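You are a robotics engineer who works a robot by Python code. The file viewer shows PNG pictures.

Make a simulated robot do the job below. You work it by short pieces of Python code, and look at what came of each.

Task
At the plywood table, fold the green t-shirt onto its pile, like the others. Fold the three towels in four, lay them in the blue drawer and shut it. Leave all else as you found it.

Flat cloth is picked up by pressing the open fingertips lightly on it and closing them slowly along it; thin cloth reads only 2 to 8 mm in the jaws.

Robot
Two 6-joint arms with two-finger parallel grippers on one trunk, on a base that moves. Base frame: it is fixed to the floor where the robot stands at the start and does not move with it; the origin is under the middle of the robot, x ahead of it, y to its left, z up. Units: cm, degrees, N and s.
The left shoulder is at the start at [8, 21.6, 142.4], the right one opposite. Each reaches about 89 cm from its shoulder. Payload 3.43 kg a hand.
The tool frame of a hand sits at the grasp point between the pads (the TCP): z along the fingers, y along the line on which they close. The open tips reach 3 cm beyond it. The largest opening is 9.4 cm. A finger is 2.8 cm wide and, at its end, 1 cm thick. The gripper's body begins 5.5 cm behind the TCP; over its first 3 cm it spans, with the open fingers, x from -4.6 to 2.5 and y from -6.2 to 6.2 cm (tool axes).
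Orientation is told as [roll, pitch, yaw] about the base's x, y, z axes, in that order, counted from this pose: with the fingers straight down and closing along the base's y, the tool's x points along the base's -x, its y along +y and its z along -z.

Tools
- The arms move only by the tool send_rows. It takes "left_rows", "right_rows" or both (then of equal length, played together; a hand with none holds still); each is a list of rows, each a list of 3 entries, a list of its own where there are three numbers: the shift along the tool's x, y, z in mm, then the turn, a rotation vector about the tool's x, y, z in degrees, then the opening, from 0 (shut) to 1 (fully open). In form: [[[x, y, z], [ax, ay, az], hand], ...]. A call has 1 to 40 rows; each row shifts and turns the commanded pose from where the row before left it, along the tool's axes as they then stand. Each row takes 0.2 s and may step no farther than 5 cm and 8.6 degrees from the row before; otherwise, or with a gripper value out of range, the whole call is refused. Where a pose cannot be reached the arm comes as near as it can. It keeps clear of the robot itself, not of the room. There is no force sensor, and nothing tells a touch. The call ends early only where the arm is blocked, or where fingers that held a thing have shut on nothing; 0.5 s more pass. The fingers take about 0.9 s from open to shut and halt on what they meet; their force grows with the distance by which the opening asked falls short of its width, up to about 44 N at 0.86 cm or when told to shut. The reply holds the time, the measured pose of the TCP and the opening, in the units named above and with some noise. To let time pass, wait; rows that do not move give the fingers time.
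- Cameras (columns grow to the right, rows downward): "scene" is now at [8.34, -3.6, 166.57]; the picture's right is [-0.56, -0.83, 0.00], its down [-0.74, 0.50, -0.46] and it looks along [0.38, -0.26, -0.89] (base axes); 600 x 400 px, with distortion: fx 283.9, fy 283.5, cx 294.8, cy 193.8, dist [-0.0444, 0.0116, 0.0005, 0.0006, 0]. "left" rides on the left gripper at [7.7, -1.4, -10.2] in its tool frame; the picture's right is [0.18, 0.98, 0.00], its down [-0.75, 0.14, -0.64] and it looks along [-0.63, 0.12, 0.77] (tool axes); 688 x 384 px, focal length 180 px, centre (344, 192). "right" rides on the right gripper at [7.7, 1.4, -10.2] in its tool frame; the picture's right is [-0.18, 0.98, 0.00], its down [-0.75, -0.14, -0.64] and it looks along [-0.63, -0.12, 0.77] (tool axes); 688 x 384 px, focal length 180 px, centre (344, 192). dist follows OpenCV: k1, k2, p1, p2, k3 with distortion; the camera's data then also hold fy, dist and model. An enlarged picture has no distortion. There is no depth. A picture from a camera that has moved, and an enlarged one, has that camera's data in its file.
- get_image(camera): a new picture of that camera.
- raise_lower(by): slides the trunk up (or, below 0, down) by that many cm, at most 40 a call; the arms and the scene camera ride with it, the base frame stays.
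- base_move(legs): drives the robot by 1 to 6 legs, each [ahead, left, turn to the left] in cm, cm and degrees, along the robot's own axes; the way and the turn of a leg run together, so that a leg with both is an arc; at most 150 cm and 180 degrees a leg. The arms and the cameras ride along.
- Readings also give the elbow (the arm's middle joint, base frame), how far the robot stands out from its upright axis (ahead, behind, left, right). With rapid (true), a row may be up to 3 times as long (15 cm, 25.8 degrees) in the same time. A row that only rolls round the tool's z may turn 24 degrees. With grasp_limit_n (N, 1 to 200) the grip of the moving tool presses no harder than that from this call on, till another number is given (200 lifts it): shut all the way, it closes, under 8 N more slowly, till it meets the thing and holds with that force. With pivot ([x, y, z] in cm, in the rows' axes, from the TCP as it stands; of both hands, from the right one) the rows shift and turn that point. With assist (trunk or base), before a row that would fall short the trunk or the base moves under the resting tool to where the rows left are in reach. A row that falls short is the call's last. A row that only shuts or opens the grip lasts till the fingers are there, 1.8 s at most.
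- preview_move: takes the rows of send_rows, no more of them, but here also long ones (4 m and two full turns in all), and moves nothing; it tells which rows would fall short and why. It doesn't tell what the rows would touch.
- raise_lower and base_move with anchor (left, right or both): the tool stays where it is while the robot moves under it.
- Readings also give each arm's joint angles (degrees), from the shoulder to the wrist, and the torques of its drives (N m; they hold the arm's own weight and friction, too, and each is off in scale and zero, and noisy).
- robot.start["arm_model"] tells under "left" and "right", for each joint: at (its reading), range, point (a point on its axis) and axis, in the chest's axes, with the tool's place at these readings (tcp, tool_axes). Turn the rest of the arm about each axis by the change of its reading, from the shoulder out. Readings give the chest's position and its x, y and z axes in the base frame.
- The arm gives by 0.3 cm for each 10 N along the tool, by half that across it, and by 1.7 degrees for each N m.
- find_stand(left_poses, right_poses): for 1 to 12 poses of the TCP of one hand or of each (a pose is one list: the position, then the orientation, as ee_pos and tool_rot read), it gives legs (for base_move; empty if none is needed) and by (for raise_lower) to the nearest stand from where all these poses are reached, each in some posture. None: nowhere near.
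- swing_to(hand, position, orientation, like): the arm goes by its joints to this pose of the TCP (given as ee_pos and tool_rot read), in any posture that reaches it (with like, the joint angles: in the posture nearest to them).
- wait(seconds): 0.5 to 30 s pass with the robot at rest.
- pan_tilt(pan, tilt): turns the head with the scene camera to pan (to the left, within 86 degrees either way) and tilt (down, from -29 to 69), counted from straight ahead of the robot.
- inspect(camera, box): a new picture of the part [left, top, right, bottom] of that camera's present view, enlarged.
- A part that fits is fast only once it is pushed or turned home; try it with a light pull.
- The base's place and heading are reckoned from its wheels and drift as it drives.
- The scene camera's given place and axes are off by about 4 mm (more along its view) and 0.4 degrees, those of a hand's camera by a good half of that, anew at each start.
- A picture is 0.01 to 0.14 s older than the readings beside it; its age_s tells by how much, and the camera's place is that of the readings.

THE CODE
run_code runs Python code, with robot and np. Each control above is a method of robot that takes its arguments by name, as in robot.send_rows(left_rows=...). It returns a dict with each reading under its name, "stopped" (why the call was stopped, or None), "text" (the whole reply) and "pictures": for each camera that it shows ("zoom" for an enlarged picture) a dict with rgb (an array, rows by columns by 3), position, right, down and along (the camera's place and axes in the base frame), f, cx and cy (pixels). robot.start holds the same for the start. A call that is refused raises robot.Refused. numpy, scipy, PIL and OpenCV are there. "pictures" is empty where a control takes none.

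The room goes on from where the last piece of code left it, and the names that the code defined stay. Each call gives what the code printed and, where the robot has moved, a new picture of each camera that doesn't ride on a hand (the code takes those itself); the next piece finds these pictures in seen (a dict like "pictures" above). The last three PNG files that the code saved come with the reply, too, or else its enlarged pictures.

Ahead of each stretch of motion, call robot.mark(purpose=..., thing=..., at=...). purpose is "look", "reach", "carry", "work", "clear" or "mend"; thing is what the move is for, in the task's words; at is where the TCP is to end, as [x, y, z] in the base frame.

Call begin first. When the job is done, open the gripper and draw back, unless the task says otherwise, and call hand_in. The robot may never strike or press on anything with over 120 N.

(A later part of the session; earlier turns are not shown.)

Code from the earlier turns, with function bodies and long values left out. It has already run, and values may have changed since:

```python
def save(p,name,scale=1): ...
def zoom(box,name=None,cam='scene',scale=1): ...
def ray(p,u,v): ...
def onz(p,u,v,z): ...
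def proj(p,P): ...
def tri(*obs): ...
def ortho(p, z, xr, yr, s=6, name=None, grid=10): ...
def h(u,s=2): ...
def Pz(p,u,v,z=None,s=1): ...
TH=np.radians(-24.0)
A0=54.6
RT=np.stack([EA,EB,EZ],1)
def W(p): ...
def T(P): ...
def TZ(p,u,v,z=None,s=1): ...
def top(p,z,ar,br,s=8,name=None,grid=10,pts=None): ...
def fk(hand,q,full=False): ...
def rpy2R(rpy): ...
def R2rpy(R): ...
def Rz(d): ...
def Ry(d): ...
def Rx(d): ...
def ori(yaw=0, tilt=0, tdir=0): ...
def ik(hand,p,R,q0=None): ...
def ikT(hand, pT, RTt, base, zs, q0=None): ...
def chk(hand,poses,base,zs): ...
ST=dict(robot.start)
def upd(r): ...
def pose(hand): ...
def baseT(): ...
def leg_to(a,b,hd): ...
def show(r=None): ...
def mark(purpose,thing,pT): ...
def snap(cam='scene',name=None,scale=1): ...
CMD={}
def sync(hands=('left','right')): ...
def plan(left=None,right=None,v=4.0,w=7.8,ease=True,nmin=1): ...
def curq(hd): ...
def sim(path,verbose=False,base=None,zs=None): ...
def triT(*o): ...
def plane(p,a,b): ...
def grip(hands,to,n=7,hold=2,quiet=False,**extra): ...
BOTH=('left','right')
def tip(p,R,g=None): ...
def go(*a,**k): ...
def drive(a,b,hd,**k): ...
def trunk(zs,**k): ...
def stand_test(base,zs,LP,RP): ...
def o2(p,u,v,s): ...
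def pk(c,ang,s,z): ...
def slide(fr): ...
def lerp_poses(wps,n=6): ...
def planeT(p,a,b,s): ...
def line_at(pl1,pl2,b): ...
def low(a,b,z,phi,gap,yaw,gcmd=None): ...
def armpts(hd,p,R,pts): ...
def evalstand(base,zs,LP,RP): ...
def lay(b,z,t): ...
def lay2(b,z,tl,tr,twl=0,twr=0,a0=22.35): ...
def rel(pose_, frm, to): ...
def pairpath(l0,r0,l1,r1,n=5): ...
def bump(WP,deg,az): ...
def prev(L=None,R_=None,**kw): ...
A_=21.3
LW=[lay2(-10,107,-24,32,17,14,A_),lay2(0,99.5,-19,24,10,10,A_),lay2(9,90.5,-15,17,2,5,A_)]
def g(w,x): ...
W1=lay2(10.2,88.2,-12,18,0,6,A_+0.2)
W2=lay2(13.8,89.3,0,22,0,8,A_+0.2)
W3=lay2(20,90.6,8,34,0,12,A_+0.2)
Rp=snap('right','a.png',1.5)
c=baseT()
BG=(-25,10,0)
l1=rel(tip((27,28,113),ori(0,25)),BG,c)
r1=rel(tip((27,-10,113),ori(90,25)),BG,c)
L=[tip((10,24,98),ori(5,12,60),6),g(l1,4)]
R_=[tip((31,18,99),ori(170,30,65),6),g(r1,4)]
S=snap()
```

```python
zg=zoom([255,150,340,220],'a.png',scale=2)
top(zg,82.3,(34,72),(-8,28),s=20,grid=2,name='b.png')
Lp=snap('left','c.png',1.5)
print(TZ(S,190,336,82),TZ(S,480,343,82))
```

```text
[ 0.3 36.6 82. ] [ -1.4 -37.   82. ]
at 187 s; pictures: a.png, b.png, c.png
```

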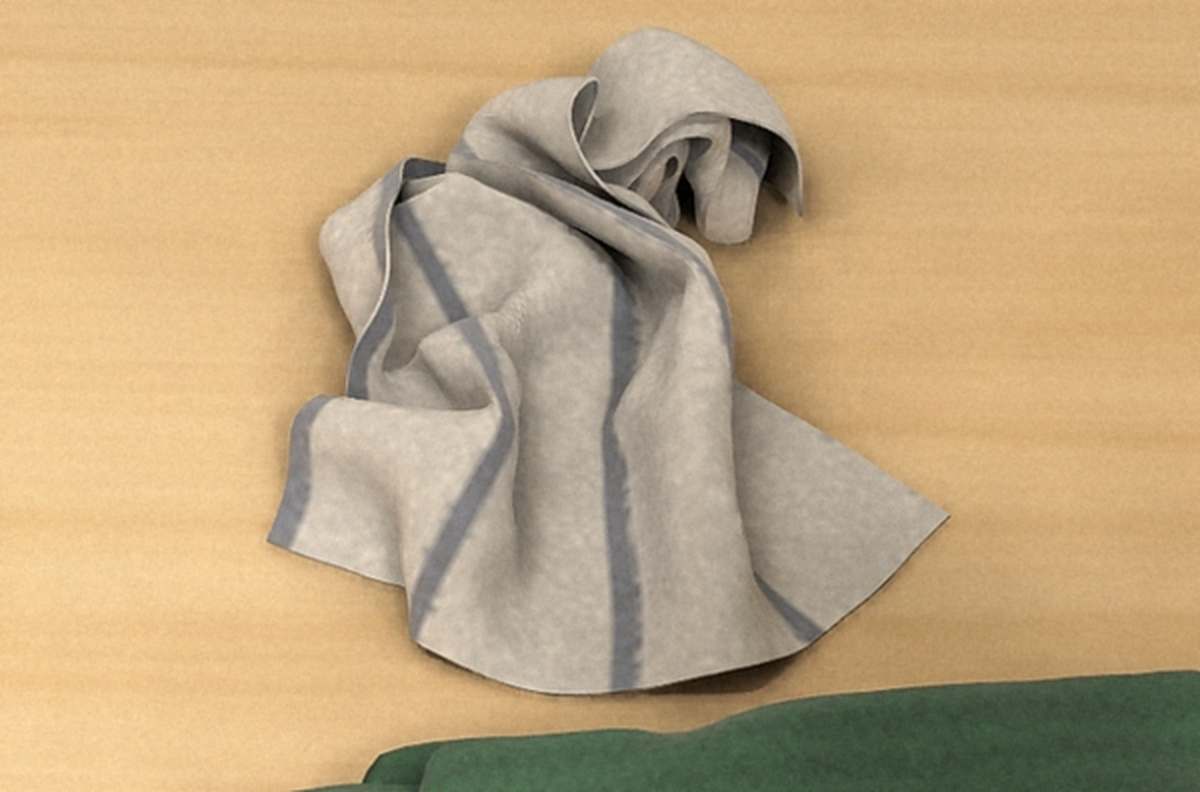

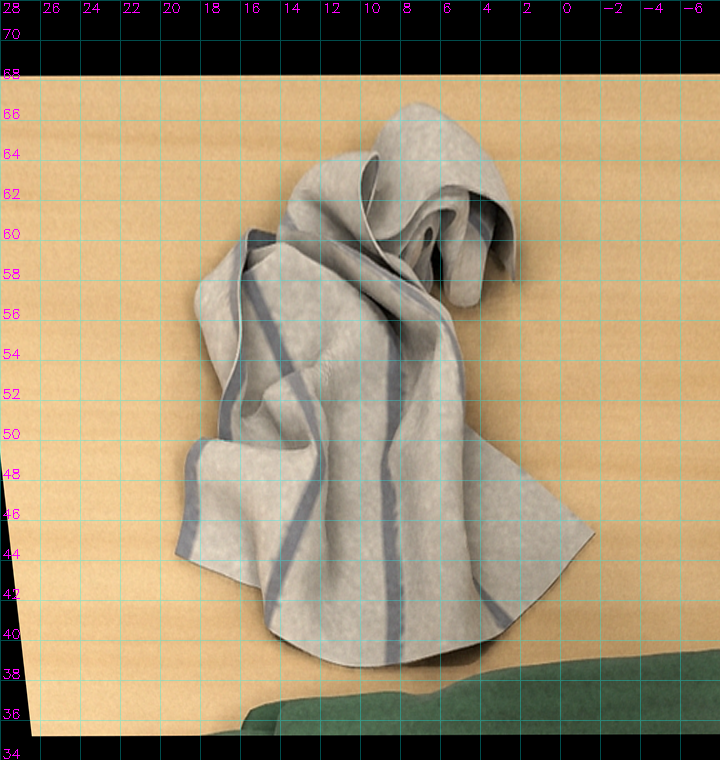

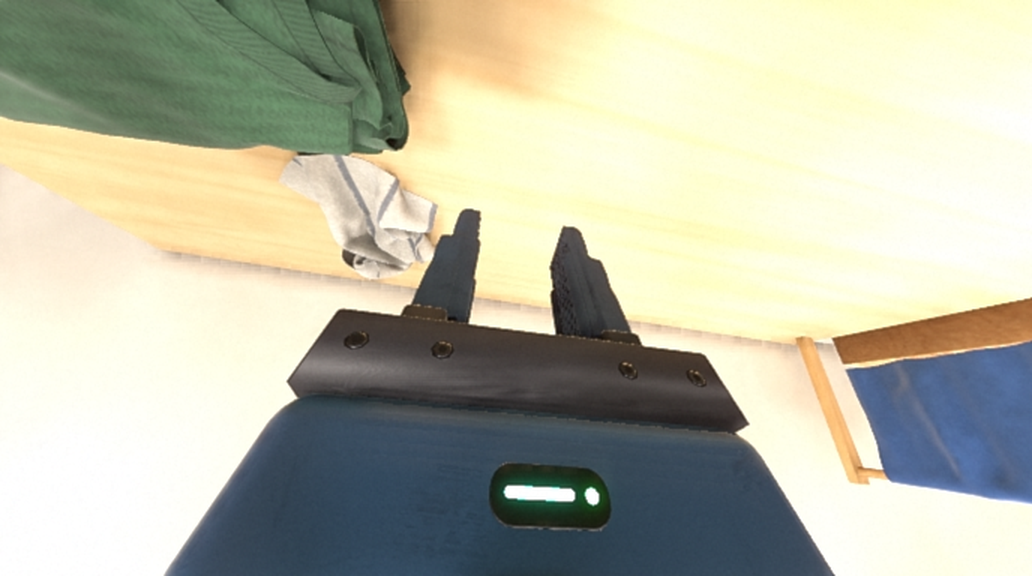

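```python
mark('reach','grey towel: two corners',(45.7,9,85.2))
gL=np.array([45.85,17.45]);gR=np.array([45.55,1.1])
L=[tip((38,22,101),ori(-60,18),3.2),tip((44,18.2,100.5),ori(-105,10),3.2)];R_=[tip((38,-4,101),ori(115,18),3.2),tip((43.7,0.5,100.5),ori(138,10),3.2)]
go(L,R_,dry=True)
stand_test(baseT(),122,[tip((*gL,87),ori(-105,5)),tip((*gL,82),ori(-105))],[tip((*gR,87),ori(138,5)),tip((*gR,82),ori(138))])
print(evalstand(baseT(),122,[tip((*gL,82),ori(-105))],[tip((*gR,82),ori(138))]))
```

```text
left rows 15 worst 0.00 qmin [ -13.   10.   70.   -3. -113.  -93.] qmax [  -5.   47.  126.   -2. -107.    4.] max dq 7.0 elbow zmin 100 amax 11
right rows 15 worst 0.00 qmin [ -12.   10.   72.   -3. -113. -127.] qmax [  -4.   46.  126.   -2. -107.  -87.] max dq 5.0 elbow zmin 100 amax 10
arm-arm axis distance min 17.7
preview: every row is in reach
  left 0 [45.6 17.4 90. ] err 0.0 [ -13.   54.   54.   -1. -104.  -93.]
  left 1 [45.8 17.4 85. ] err 0.0 [-12.  59.  36.   0. -95. -93.]
left rows 1 worst 0.00 qmin [ -13.   54.   36.   -1. -104.  -93.] qmax [-12.  59.  54.   0. -95. -93.] max dq 18.0 elbow zmin 104 amax 15
  right 0 [45.3  1.1 90. ] err 0.0 [ -12.   53.   56.   -1. -105. -126.]
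  right 1 [45.6  1.1 85. ] err 0.0 [ -12.   57.   40.    0.  -97. -126.]
right rows 1 worst 0.00 qmin [ -12.   53.   40.   -1. -105. -126.] qmax [ -12.   57.   56.    0.  -97. -126.] max dq 17.0 elbow zmin 103 amax 14
arm-arm axis distance min 16.3
(np.float64(0.0), np.float64(6.4), [array([ -12.,   59.,   36.,    0.,  -95.,  -93.,  -12.,   57.,   40.,
          0.,  -97., -126.])])
at 187 s; pictures: scene
```

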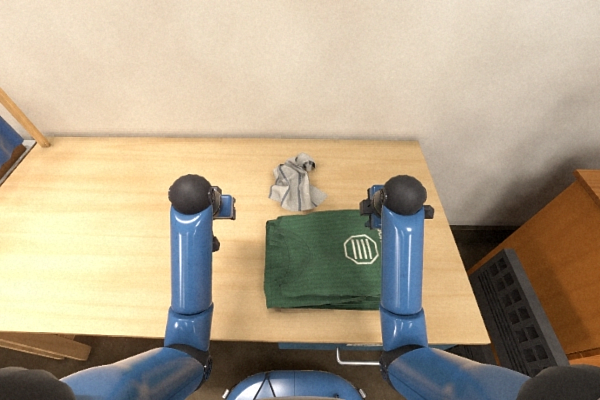

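```python
go(L,R_)
trunk(123)
Lp=snap('left');Rp=snap('right')
a=top(Lp,82.3,(36,56),(8,30),s=25,grid=2);b=top(Rp,82.3,(36,56),(-10,12),s=25,grid=2)
save(np.hstack([a,b]),'a.png'); save(np.hstack([Lp['rgb'],Rp['rgb']]),'b.png')
```

```text
left at [ 43.49  18.29 103.27] off [ 0.01  0.09 -0.18] rot off 0.2 gap 3.25 tq [0.97, 22.46, 0.66, 6.37, -0.08, 0.18, 0.14]
right at [ 43.14   0.55 103.33] off [-0.04  0.05 -0.12] rot off 0.1 gap 3.15 tq [0.21, 21.89, 0.27, 9.08, -0.06, 0.32, -0.05]
zs 123.01
at 193 s; pictures: scene, a.png, b.png
```

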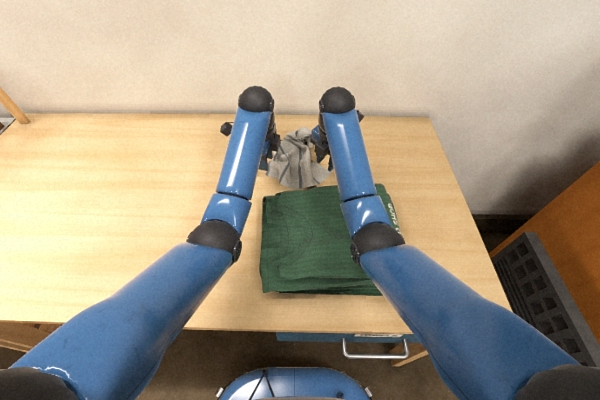

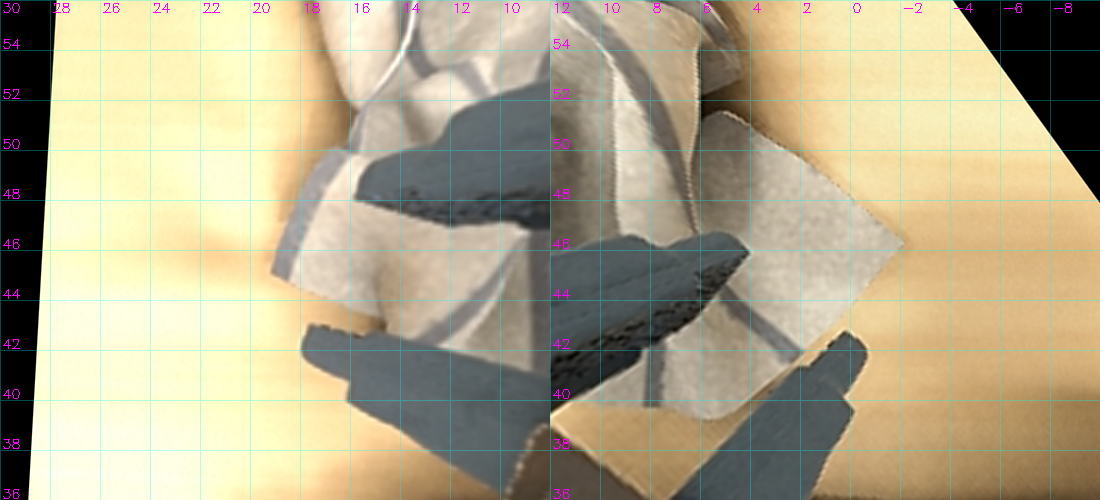

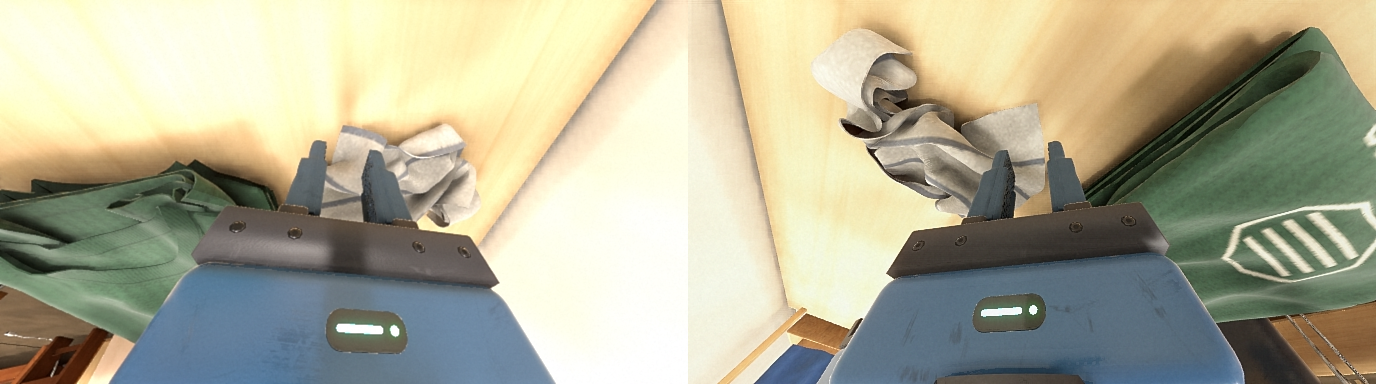

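```python
gL=np.array([46.6,17.4]);gR=np.array([46.4,0.7])
go([tip((*gL,85),ori(-106)),tip((*gL,81.9),ori(-106))],[tip((*gR,85),ori(138)),tip((*gR,81.9),ori(138))],v=[2,1.2])
```

```text
left at [46.57 17.46 85.25] off [-0.03  0.06  0.35] rot off 0.2 gap 3.23 tq [0.8, 21.03, 0.49, 4.53, 0.07, 0.3, 0.09]
right at [46.39  0.71 85.19] off [-0.01  0.01  0.29] rot off 0.4 gap 3.15 tq [-0.07, 21.62, 0.28, 7.46, 0.0, 0.05, -0.03]
at 195 s; pictures: scene
```

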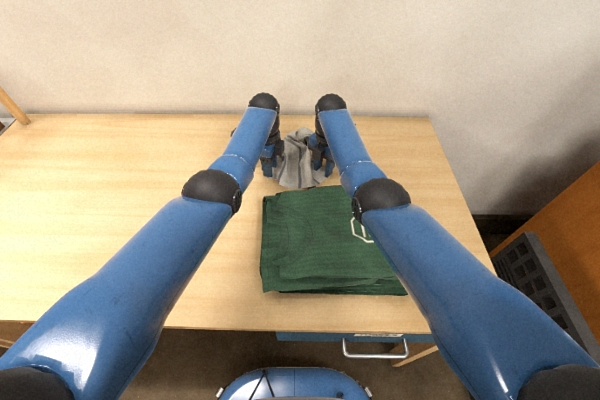

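```python
grip(BOTH,0,n=6,hold=1)
mark('work','grey towel: shake out by lifting',(48,9,131))
L=[tip((47,18,87),ori(-102,5)),tip((48,19,95),ori(-95,22)),tip((48,19.3,104),ori(-90,42))]
R_=[tip((47,0,87),ori(125,5)),tip((48,-1,95),ori(102,22)),tip((48,-1.3,104),ori(90,42))]
go(L,R_,dry=True,v=2.8)
if min(ST['left_finger_gap'],ST['right_finger_gap'])>0.1:
    go(L,R_,v=2.8)
    trunk(149)
    Lp=snap('left','b.png',1.5);Rp=snap('right','c.png',1.5)
    zoom([230,60,370,220],'a.png',scale=2)
```

```text
{'left': (0.15, array([0.05, 0.01, 0.34])), 'right': (0.0, array([0.05, 0.  , 0.29]))} t 197.6
left rows 10 worst 0.00 qmin [ -14.   44.   25.   -9. -103.  -94.] qmax [-12.  63.  96.   0. -88. -81.] max dq 11.0 elbow zmin 100 amax 16
right rows 10 worst 0.00 qmin [ -12.   44.   31.   -8. -103. -127.] qmax [-10.  60.  96.   0. -92. -82.] max dq 9.0 elbow zmin 99 amax 15
arm-arm axis distance min 16.7
preview: every row is in reach
at 198 s; pictures: scene
```

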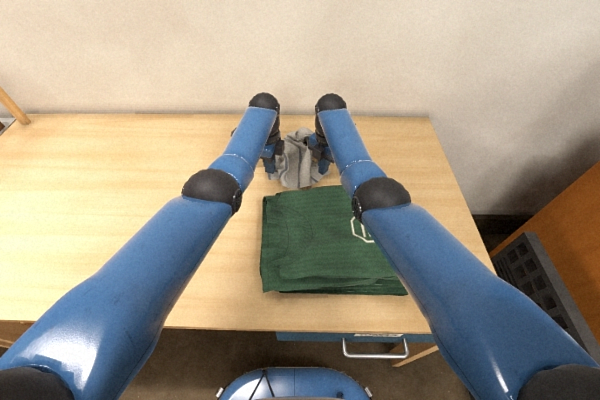

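```python
zoom([270,60,430,200],'a.png',cam='left',scale=1.3);zoom([260,60,420,200],'b.png',cam='right',scale=1.3)
zoom([255,130,345,195],'c.png',scale=1.5)
```

```text
at 198 s; pictures: a.png, b.png, c.png
```

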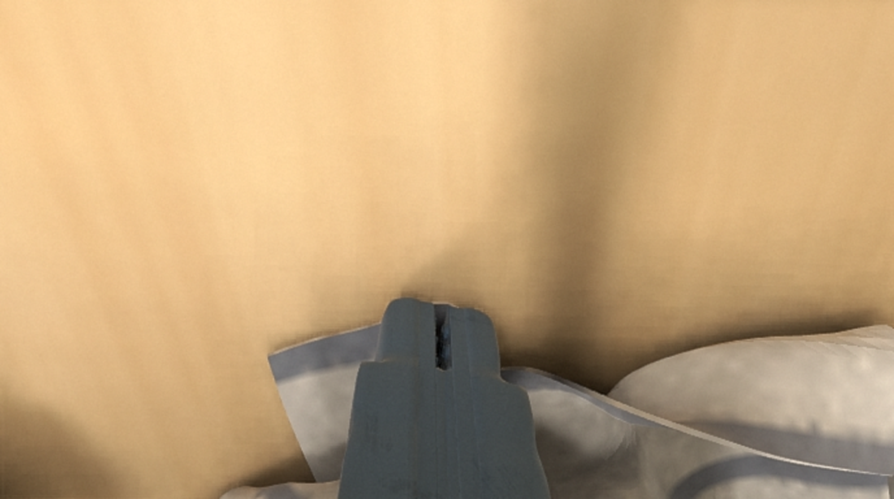

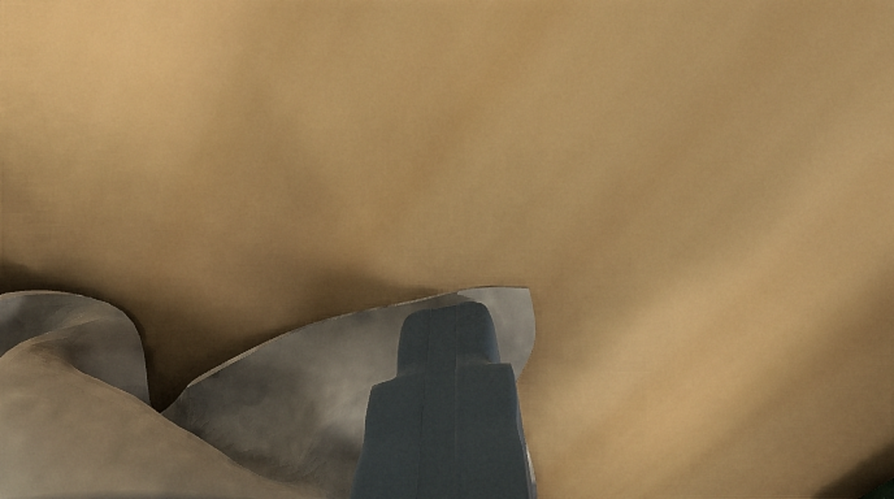

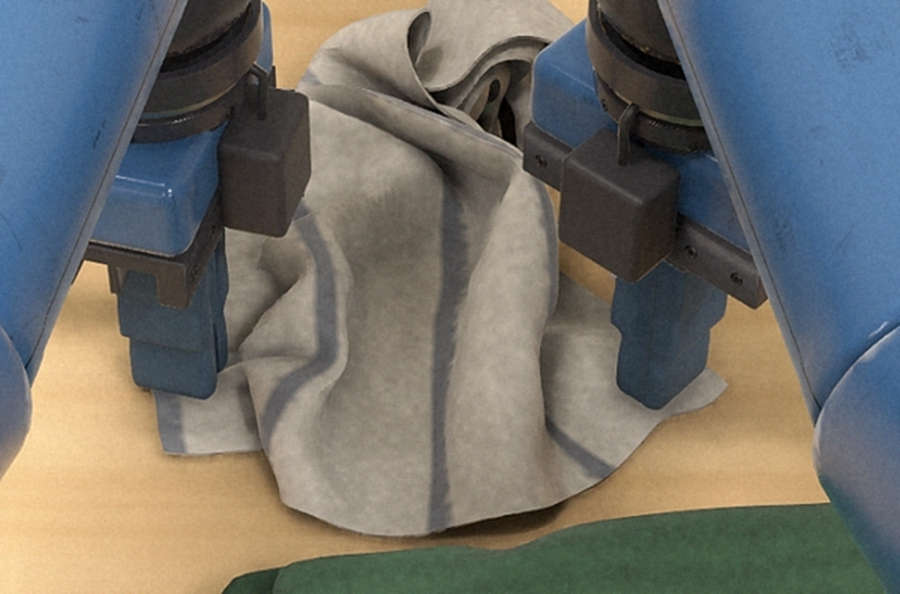

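```python
go([tip((46.6,17.5,86),ori(-104,3))],[tip((46.4,0.6,86),ori(132,3))],v=1.5)
zoom([255,125,345,195],'c.png',scale=1.5)
Lp=snap('left');Rp=snap('right');save(np.hstack([Lp['rgb'],Rp['rgb']]),'b.png')
```

```text
left at [46.44 17.51 89.02] off [-0.    0.01  0.02] rot off 0.1 gap 0.15 tq [0.7, 24.17, 0.55, 6.71, -0.11, -0.05, 0.13]
right at [46.29  0.61 88.95] off [ 0.04  0.01 -0.05] rot off 0.3 gap 0.0 tq [0.18, 24.91, 0.27, 8.9, -0.04, 0.2, -0.08]
at 199 s; pictures: scene, c.png, b.png
```

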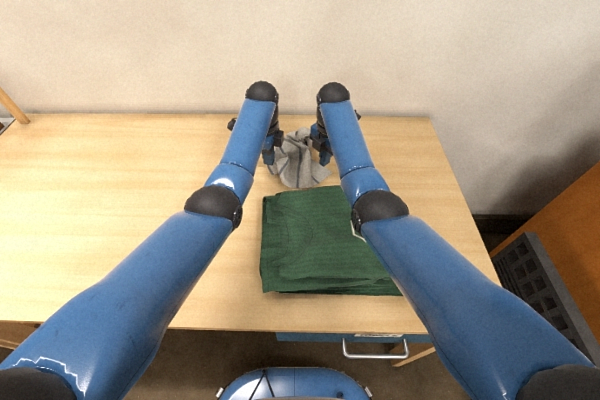

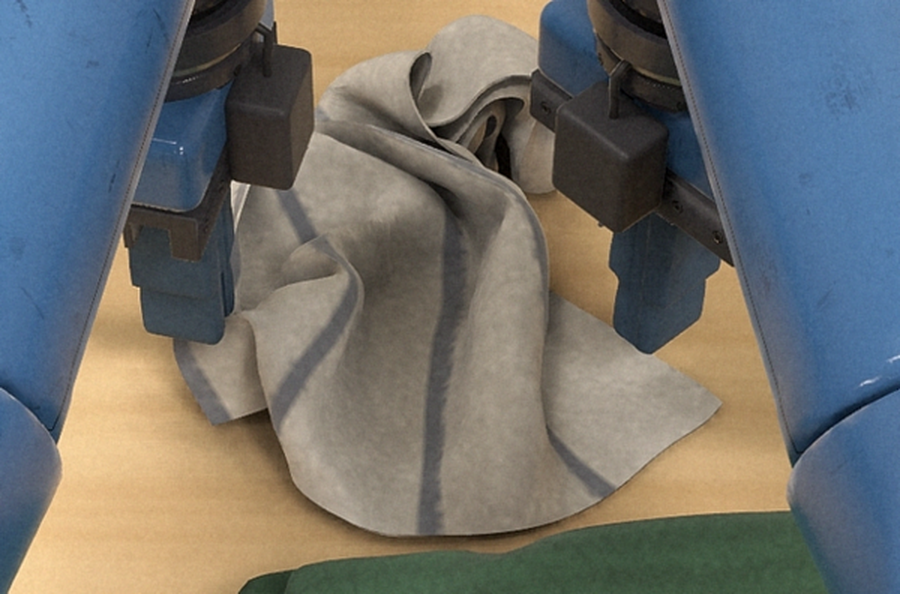

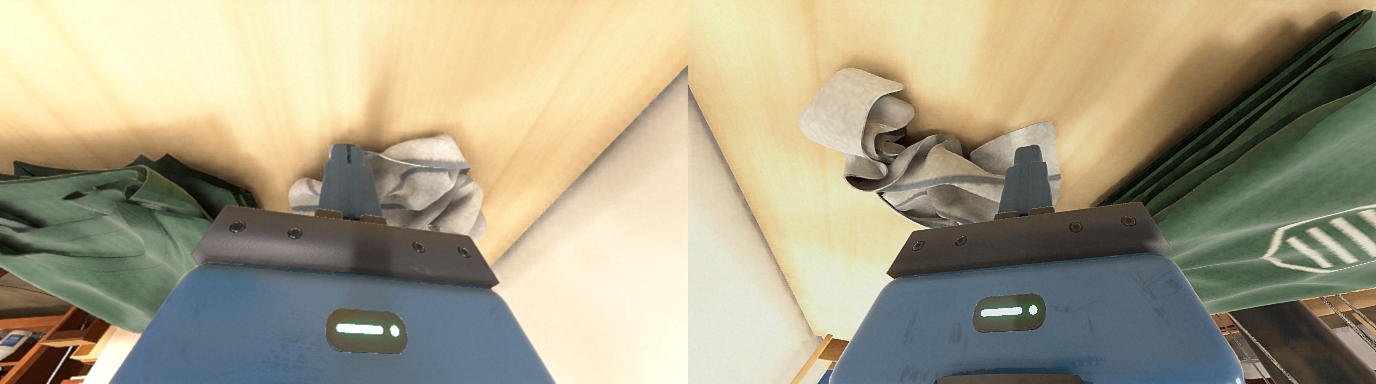

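```python
zr=zoom([260,90,400,200],'a.png',cam='right',scale=1.2)
top(zr,82.25,(38,54),(-6,10),s=40,grid=2,name='b.png')
```

```text
at 199 s; pictures: a.png, b.png
```

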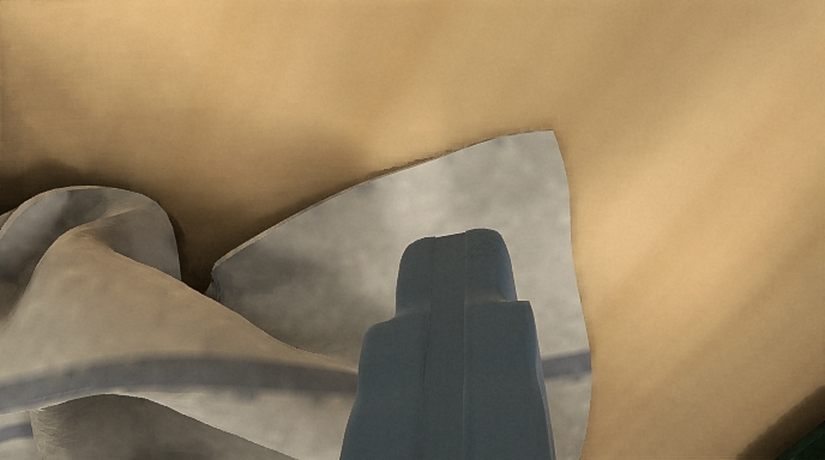

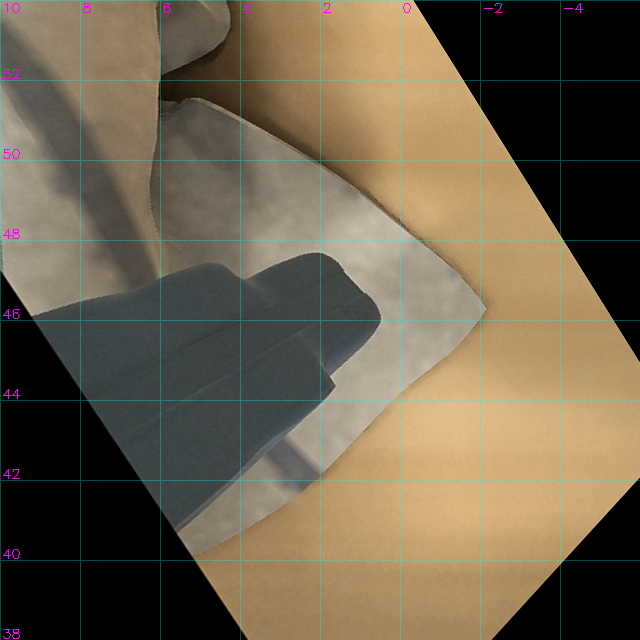

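```python
mark('mend','grey towel: right corner',(47.3,1.7,85.2))
go(None,[tip((47.3,1.7,84.5),ori(138),5),tip((47.3,1.7,81.75),ori(138),5)],v=[0.6,1.2])
grip(('right',),0,n=10,hold=1)
zoom([260,60,420,200],'b.png',cam='right',scale=1.3)
zoom([255,125,345,195],'c.png',scale=1.5)
```

```text
right at [47.32  1.73 85.18] off [0.02 0.03 0.43] rot off 0.2 gap 5.05 tq [-0.17, 21.22, 0.21, 5.6, -0.02, -0.27, -0.01]
{'right': (0.23, array([0.1 , 0.09, 0.43]))} t 205.0
at 205 s; pictures: scene, b.png, c.png
```

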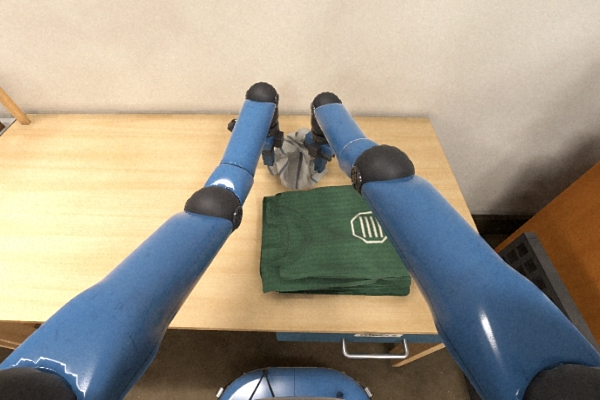

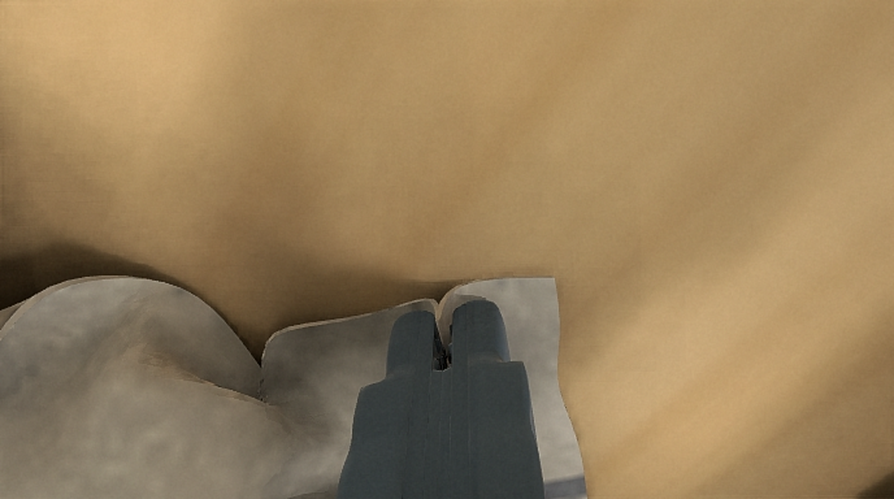

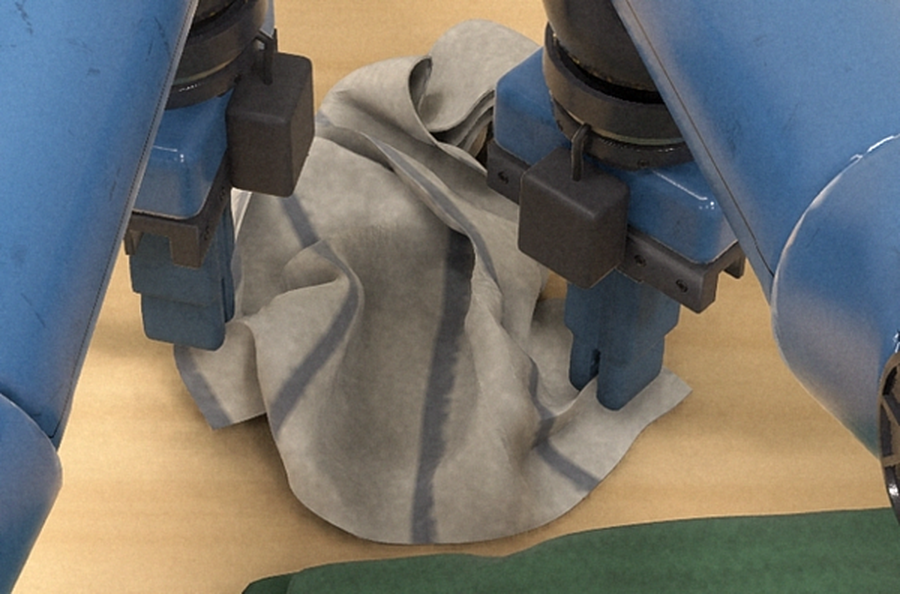

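```python
mark('work','grey towel: open it out by lifting',(48,9,131))
L=[tip((47,18,88.5),ori(-102,7)),tip((48,19,95),ori(-95,22)),tip((48,19.3,104),ori(-90,42))]
R_=[tip((47.3,1,88),ori(122,7)),tip((48,-0.5,95),ori(102,22)),tip((48,-1.0,104),ori(90,42))]
go(L,R_,v=2.8)
trunk(149)
Lp=snap('left');Rp=snap('right');save(np.hstack([Lp['rgb'],Rp['rgb']]),'b.png')
zoom([230,60,370,220],'a.png',scale=2)
```

```text
left at [ 46.05  19.33 106.22] off [ 0.06  0.03 -0.01] rot off 0.3 gap 0.15 tq [0.75, 21.6, 0.67, 5.47, -0.24, 0.88, 0.14]
right at [ 46.01  -0.94 106.22] off [ 0.02  0.06 -0.01] rot off 0.2 gap 0.23 tq [0.1, 20.92, 0.24, 7.57, -0.15, 1.33, -0.09]
zs 148.91
at 212 s; pictures: scene, b.png, a.png
```

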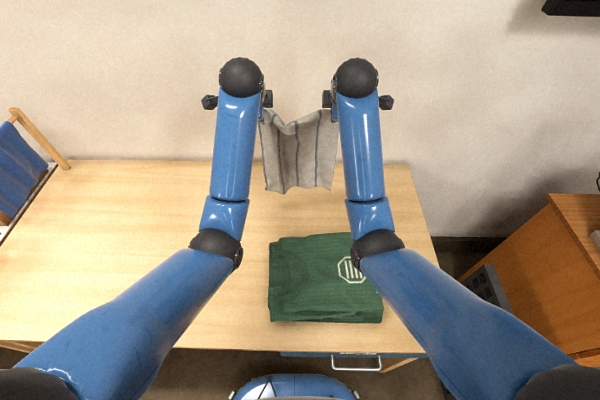

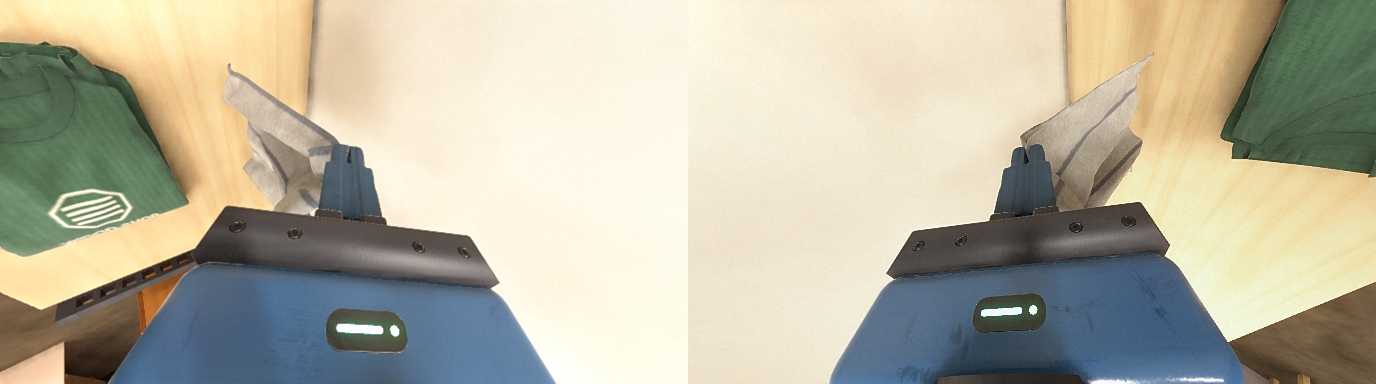

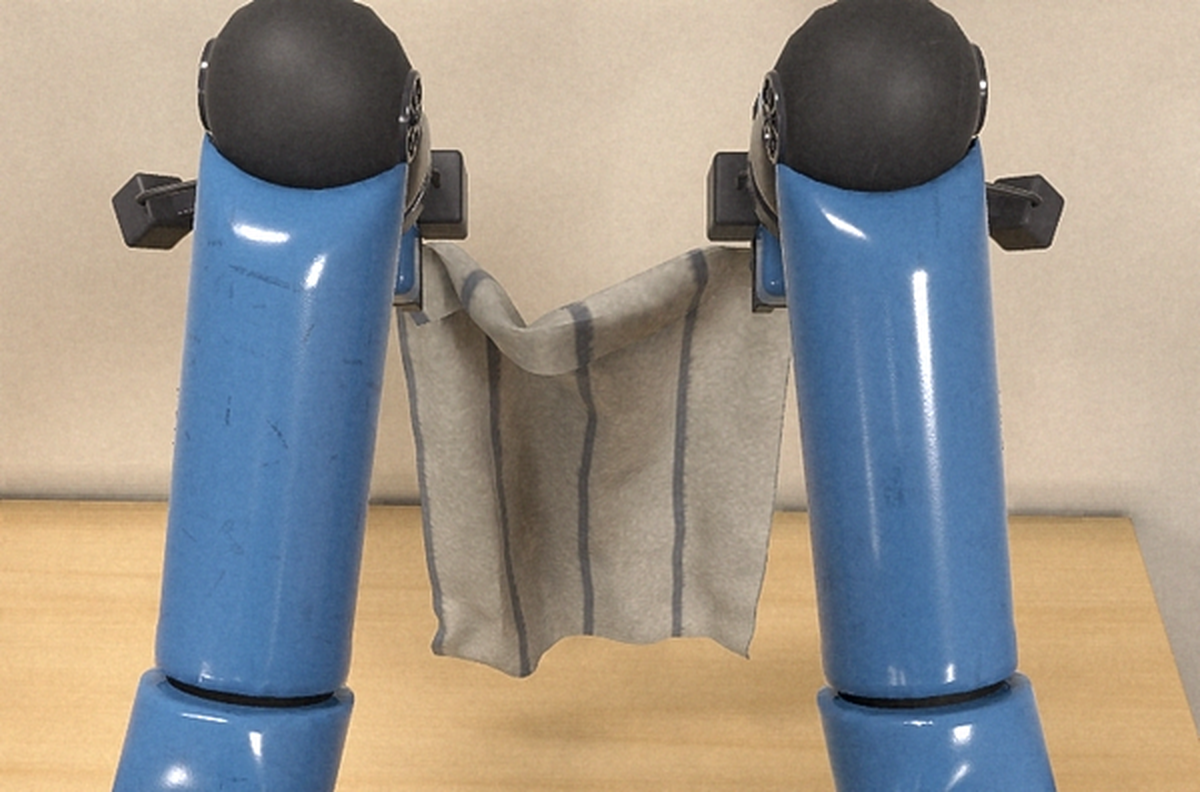

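```python
zg=zoom([230,60,370,220])
print('BL',triT(o2(zg,436,655,2),(Lp,229,64)),'BR',triT(o2(zg,749,659,2),(Rp,1154-688,53)))
def ona(p,u,v,a,s=1):
    o,d=ray(p,h(u,s),h(v,s)); o=T(o); d=d@RT; return (o+d*(a-o[0])/d[0]).round(1)
pts=[(430,243),(470,272),(525,326),(578,305),(640,277),(698,251),(750,243)]
print([ona(zg,u,v,48,2).tolist() for u,v in pts])
for hd in BOTH: p,R=pose(hd); print(hd,(p+3*R[:,2]).round(1))
```

```text
BL (array([50.67, 19.97, 91.89]), [0.65, 0.65]) BR (array([50.19, -3.02, 91.72]), [0.23, 0.23])
[[48.0, 17.7, 130.0], [48.0, 15.7, 128.2], [48.0, 12.8, 124.6], [48.0, 9.8, 126.0], [48.0, 6.4, 127.9], [48.0, 3.4, 129.6], [48.0, 0.7, 130.1]]
left [ 48.1  19.3 129.9]
right [ 48.1  -1.  129.9]
at 213 s; pictures: 333_zoom.png
```

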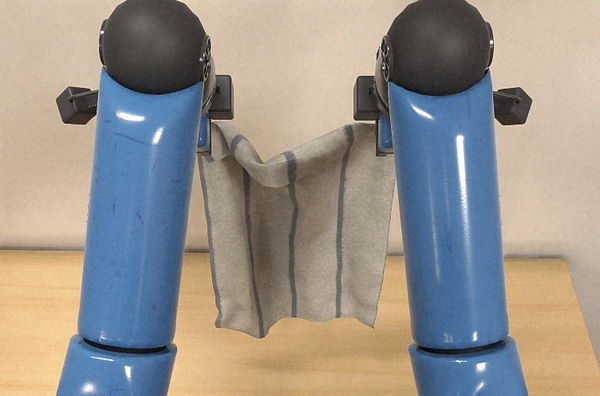

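```python
mark('carry','grey towel: lay it out flat',(12,56,87))
go([tip((48,20.6,129.9),ori(-90,42))],[tip((48,-2.3,129.9),ori(90,42))],v=1)
drive(-26,57,0)
S=snap(); print('edge',TZ(S,150,340,82),TZ(S,450,345,82))
for hd in BOTH: p,R=pose(hd); print(hd,(p+3*R[:,2]).round(1))
zoom([230,60,370,220],'a.png',scale=1.5)
top(S,82,(-10,80),(0,125),s=8,name='b.png')
```

```text
left at [ 45.97  20.62 132.25] off [-0.02  0.02  0.12] rot off 0.3 gap 0.15 tq [1.15, 21.04, 0.63, 5.36, -0.06, 0.91, 0.08]
right at [ 45.95  -2.3  132.23] off [-0.04 -0.    0.1 ] rot off 0.4 gap 0.23 tq [-0.13, 21.2, 0.23, 7.69, -0.18, 1.21, 0.0]
base [-25.5  57.2  -1.1]
edge [  2.5 100.3  82. ] [-0.4 11.1 82. ]
left [ 48.2  67.  130. ]
right [ 47.6  44.1 130. ]
at 218 s; pictures: scene, a.png, b.png
```

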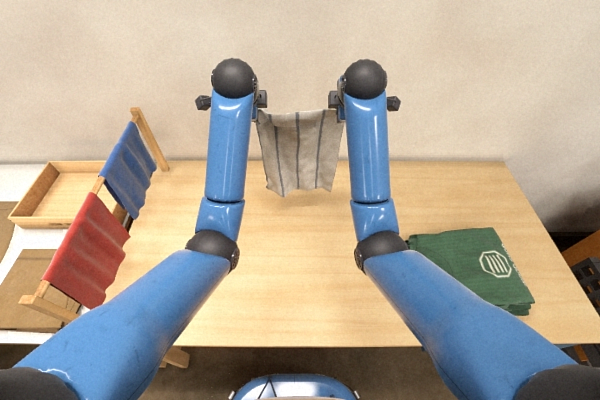

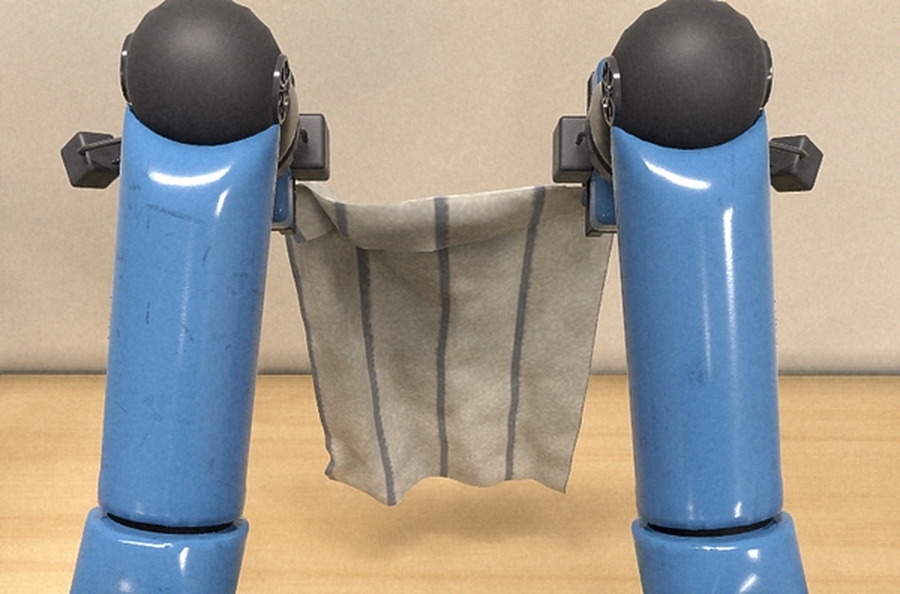

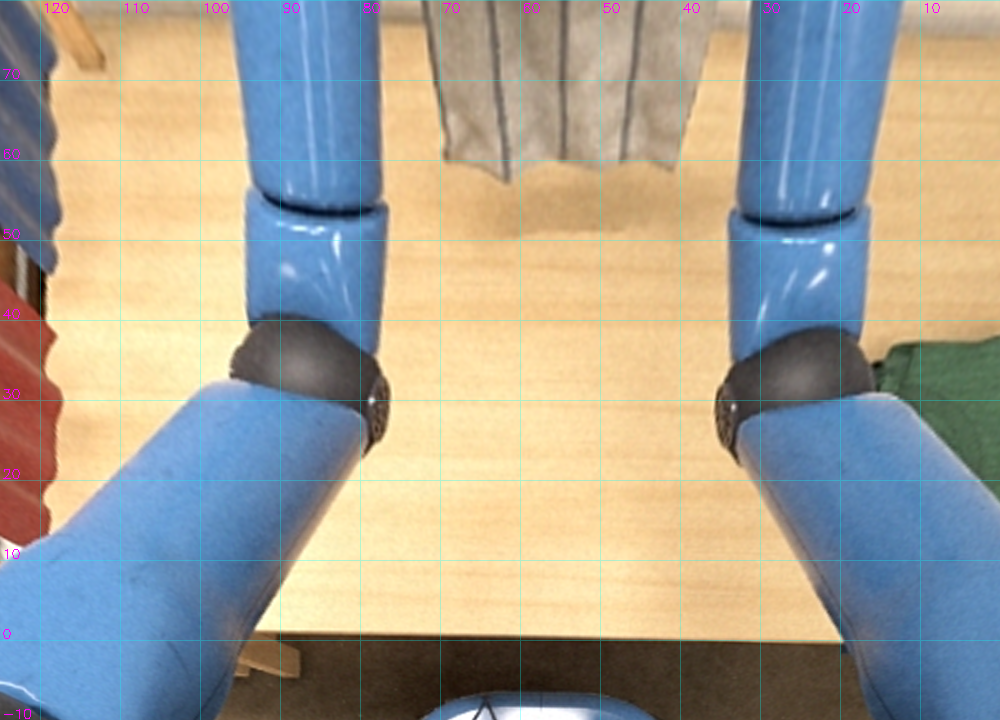

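```python
ORG=RT@np.array([A0,0,0])
def W(p): return np.asarray(p,float)@RT.T+ORG
def T(P): return (np.asarray(P,float)-ORG)@RT
def rereg(p1,p2,db=0):
    # p1,p2: (a,b) of two points of the table's near edge in the present frame
    global TH,RT,ORG
    b0=baseT()[1]; k=(p1[0]-p2[0])/(p1[1]-p2[1]); P=W((p1[0]+k*(b0-p1[1]),b0,0))
    old={hd:(W(CMD[hd][0]),RT@CMD[hd][1]) for hd in CMD}
    TH=TH-np.arctan(k); RT=Rz(np.degrees(TH)); ORG=P-RT@np.array([0,b0+db,0])
    for hd in old: CMD[hd]=(T(old[hd][0]),RT.T@old[hd][1])
    print('turn %.2f'%np.degrees(-np.arctan(k)),'base',baseT().round(1))
rereg((1.0,92),(-0.1,20))
bc=56.5;hw=11.5
def two(a,z,t,g_=None,bc_=None,hw_=None):
    b=bc if bc_ is None else bc_; w=hw if hw_ is None else hw_
    return tip((a,b+w,z),ori(-90,t),g_),tip((a,b-w,z),ori(90,t),g_)
LW=[two(48.5,122,36),two(44,114.5,32),two(29,99.5,24),two(16,87,10),two(12,83.3,0)]
L=[x[0] for x in LW];R_=[x[1] for x in LW]
go(L,R_,dry=True,v=3.2)
go(L,R_,v=3.2)
S=snap(); top(S,82.2,(0,60),(30,85),s=12,grid=5,name='b.png')
Lp=snap('left');Rp=snap('right');save(np.hstack([Lp['rgb'],Rp['rgb']]),'a.png')
```

```text
turn -0.88 base [-26.   56.8  -0.2]
left rows 20 worst 0.00 qmin [-19.  -6.  88.  -8. -99. -82.] qmax [-11.  44. 104.   0. -83. -71.] max dq 4.0 elbow zmin 112 amax 9
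right rows 20 worst 0.00 qmin [-18.  -6.  88.  -7. -99. -83.] qmax [-11.  43. 104.   0. -83. -72.] max dq 4.0 elbow zmin 112 amax 9
arm-arm axis distance min 22.9
preview: every row is in reach
left at [12.03 67.88 86.34] off [ 0.03 -0.12  0.04] rot off 0.3 gap 0.12 tq [1.26, 8.04, 0.55, 6.58, 0.02, -0.23, 0.08]
right at [12.02 44.83 86.32] off [ 0.02 -0.17  0.02] rot off 0.3 gap 0.23 tq [0.4, 6.19, 0.22, 9.07, 0.02, -0.23, -0.06]
at 226 s; pictures: scene, b.png, a.png
```

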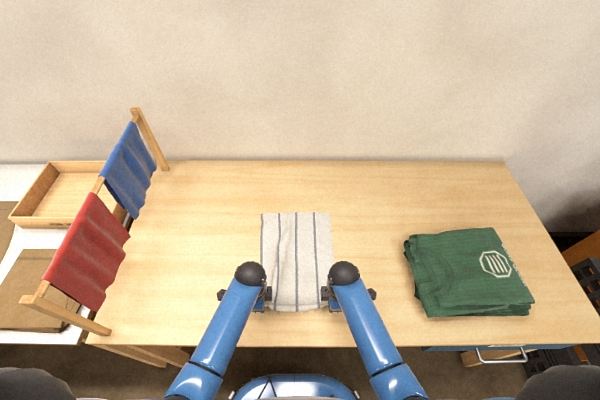

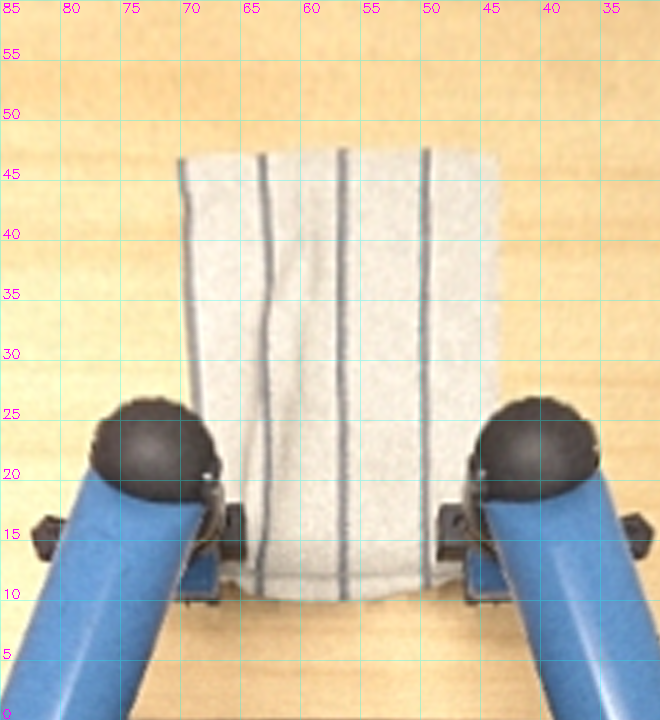

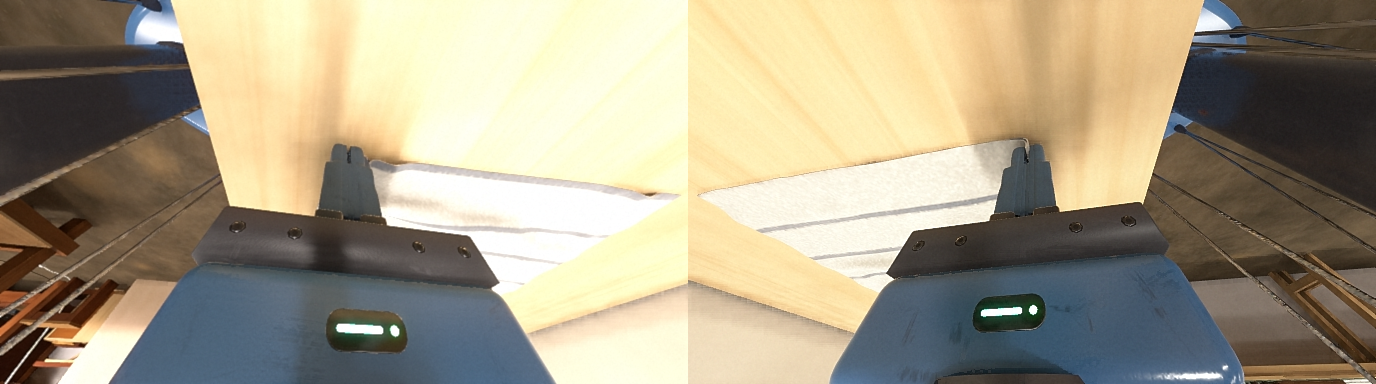

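```python
zoom([250,270,345,330],'a.png',scale=1.5)
zoom([290,110,400,200],'b.png',cam='right',scale=1.2)
zoom([300,115,410,205],'c.png',cam='left',scale=1.2)
```

```text
at 226 s; pictures: a.png, b.png, c.png
```

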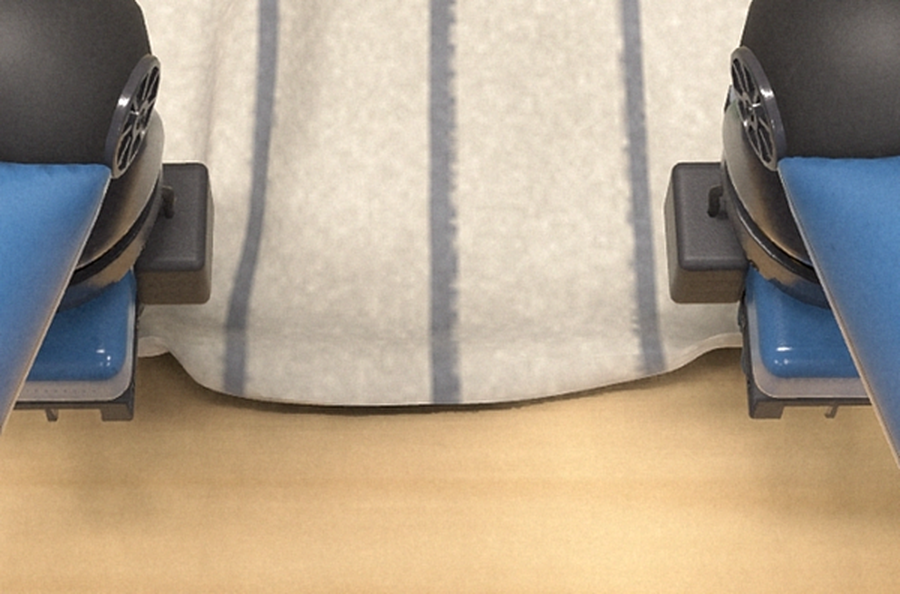

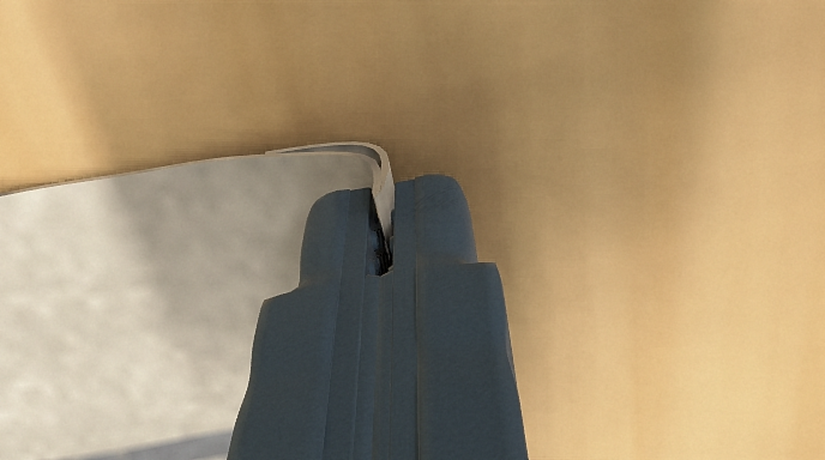

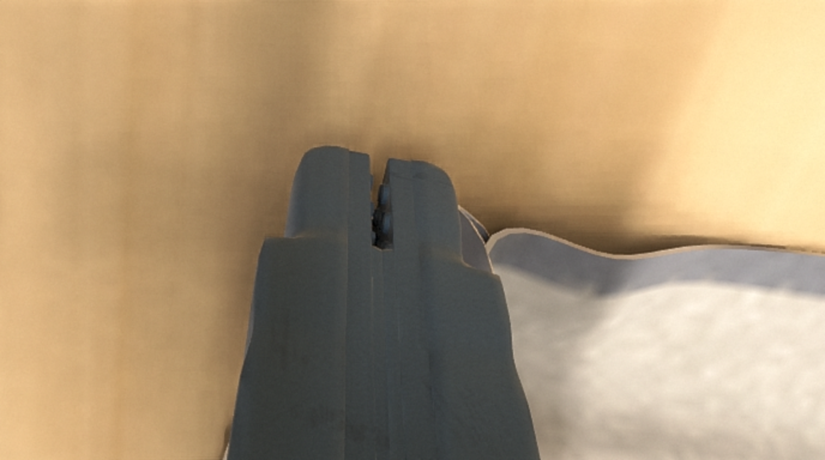

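```python
LW=[two(10.8,87,-8),two(12.2,85,-12),two(14,82.9,-10)]
go([x[0] for x in LW],[x[1] for x in LW],v=1.6)
mark('clear','grey towel',(12,56.5,90))
LW=[two(12,83.6,-3,5.5),two(12.5,88,0,5.5)]
go([x[0] for x in LW],[x[1] for x in LW],v=[0.5,2.5])
Lp=snap('left');Rp=snap('right');save(np.hstack([Lp['rgb'],Rp['rgb']]),'a.png')
zg=zoom([235,200,360,335]); top(zg,82.2,(0,55),(35,80),s=16,grid=5,name='b.png')
```

```text
left at [14.47 67.85 85.96] off [-0.05 -0.15  0.11] rot off 0.2 gap 0.12 tq [0.62, 10.74, 0.52, 5.6, -0.08, -0.21, 0.15]
right at [14.51 44.87 85.87] off [-0.01 -0.13  0.02] rot off 0.1 gap 0.23 tq [0.21, 10.26, 0.23, 8.26, -0.01, -0.17, -0.06]
left at [12.5  67.88 91.05] off [ 0.   -0.12  0.05] rot off 0.3 gap 5.53 tq [0.97, 8.6, 0.67, 6.25, -0.05, -0.02, 0.13]
right at [12.49 44.84 91.01] off [-0.01 -0.16  0.01] rot off 0.1 gap 5.5 tq [0.49, 7.55, 0.27, 8.85, -0.01, -0.11, -0.08]
at 230 s; pictures: scene, a.png, b.png
```

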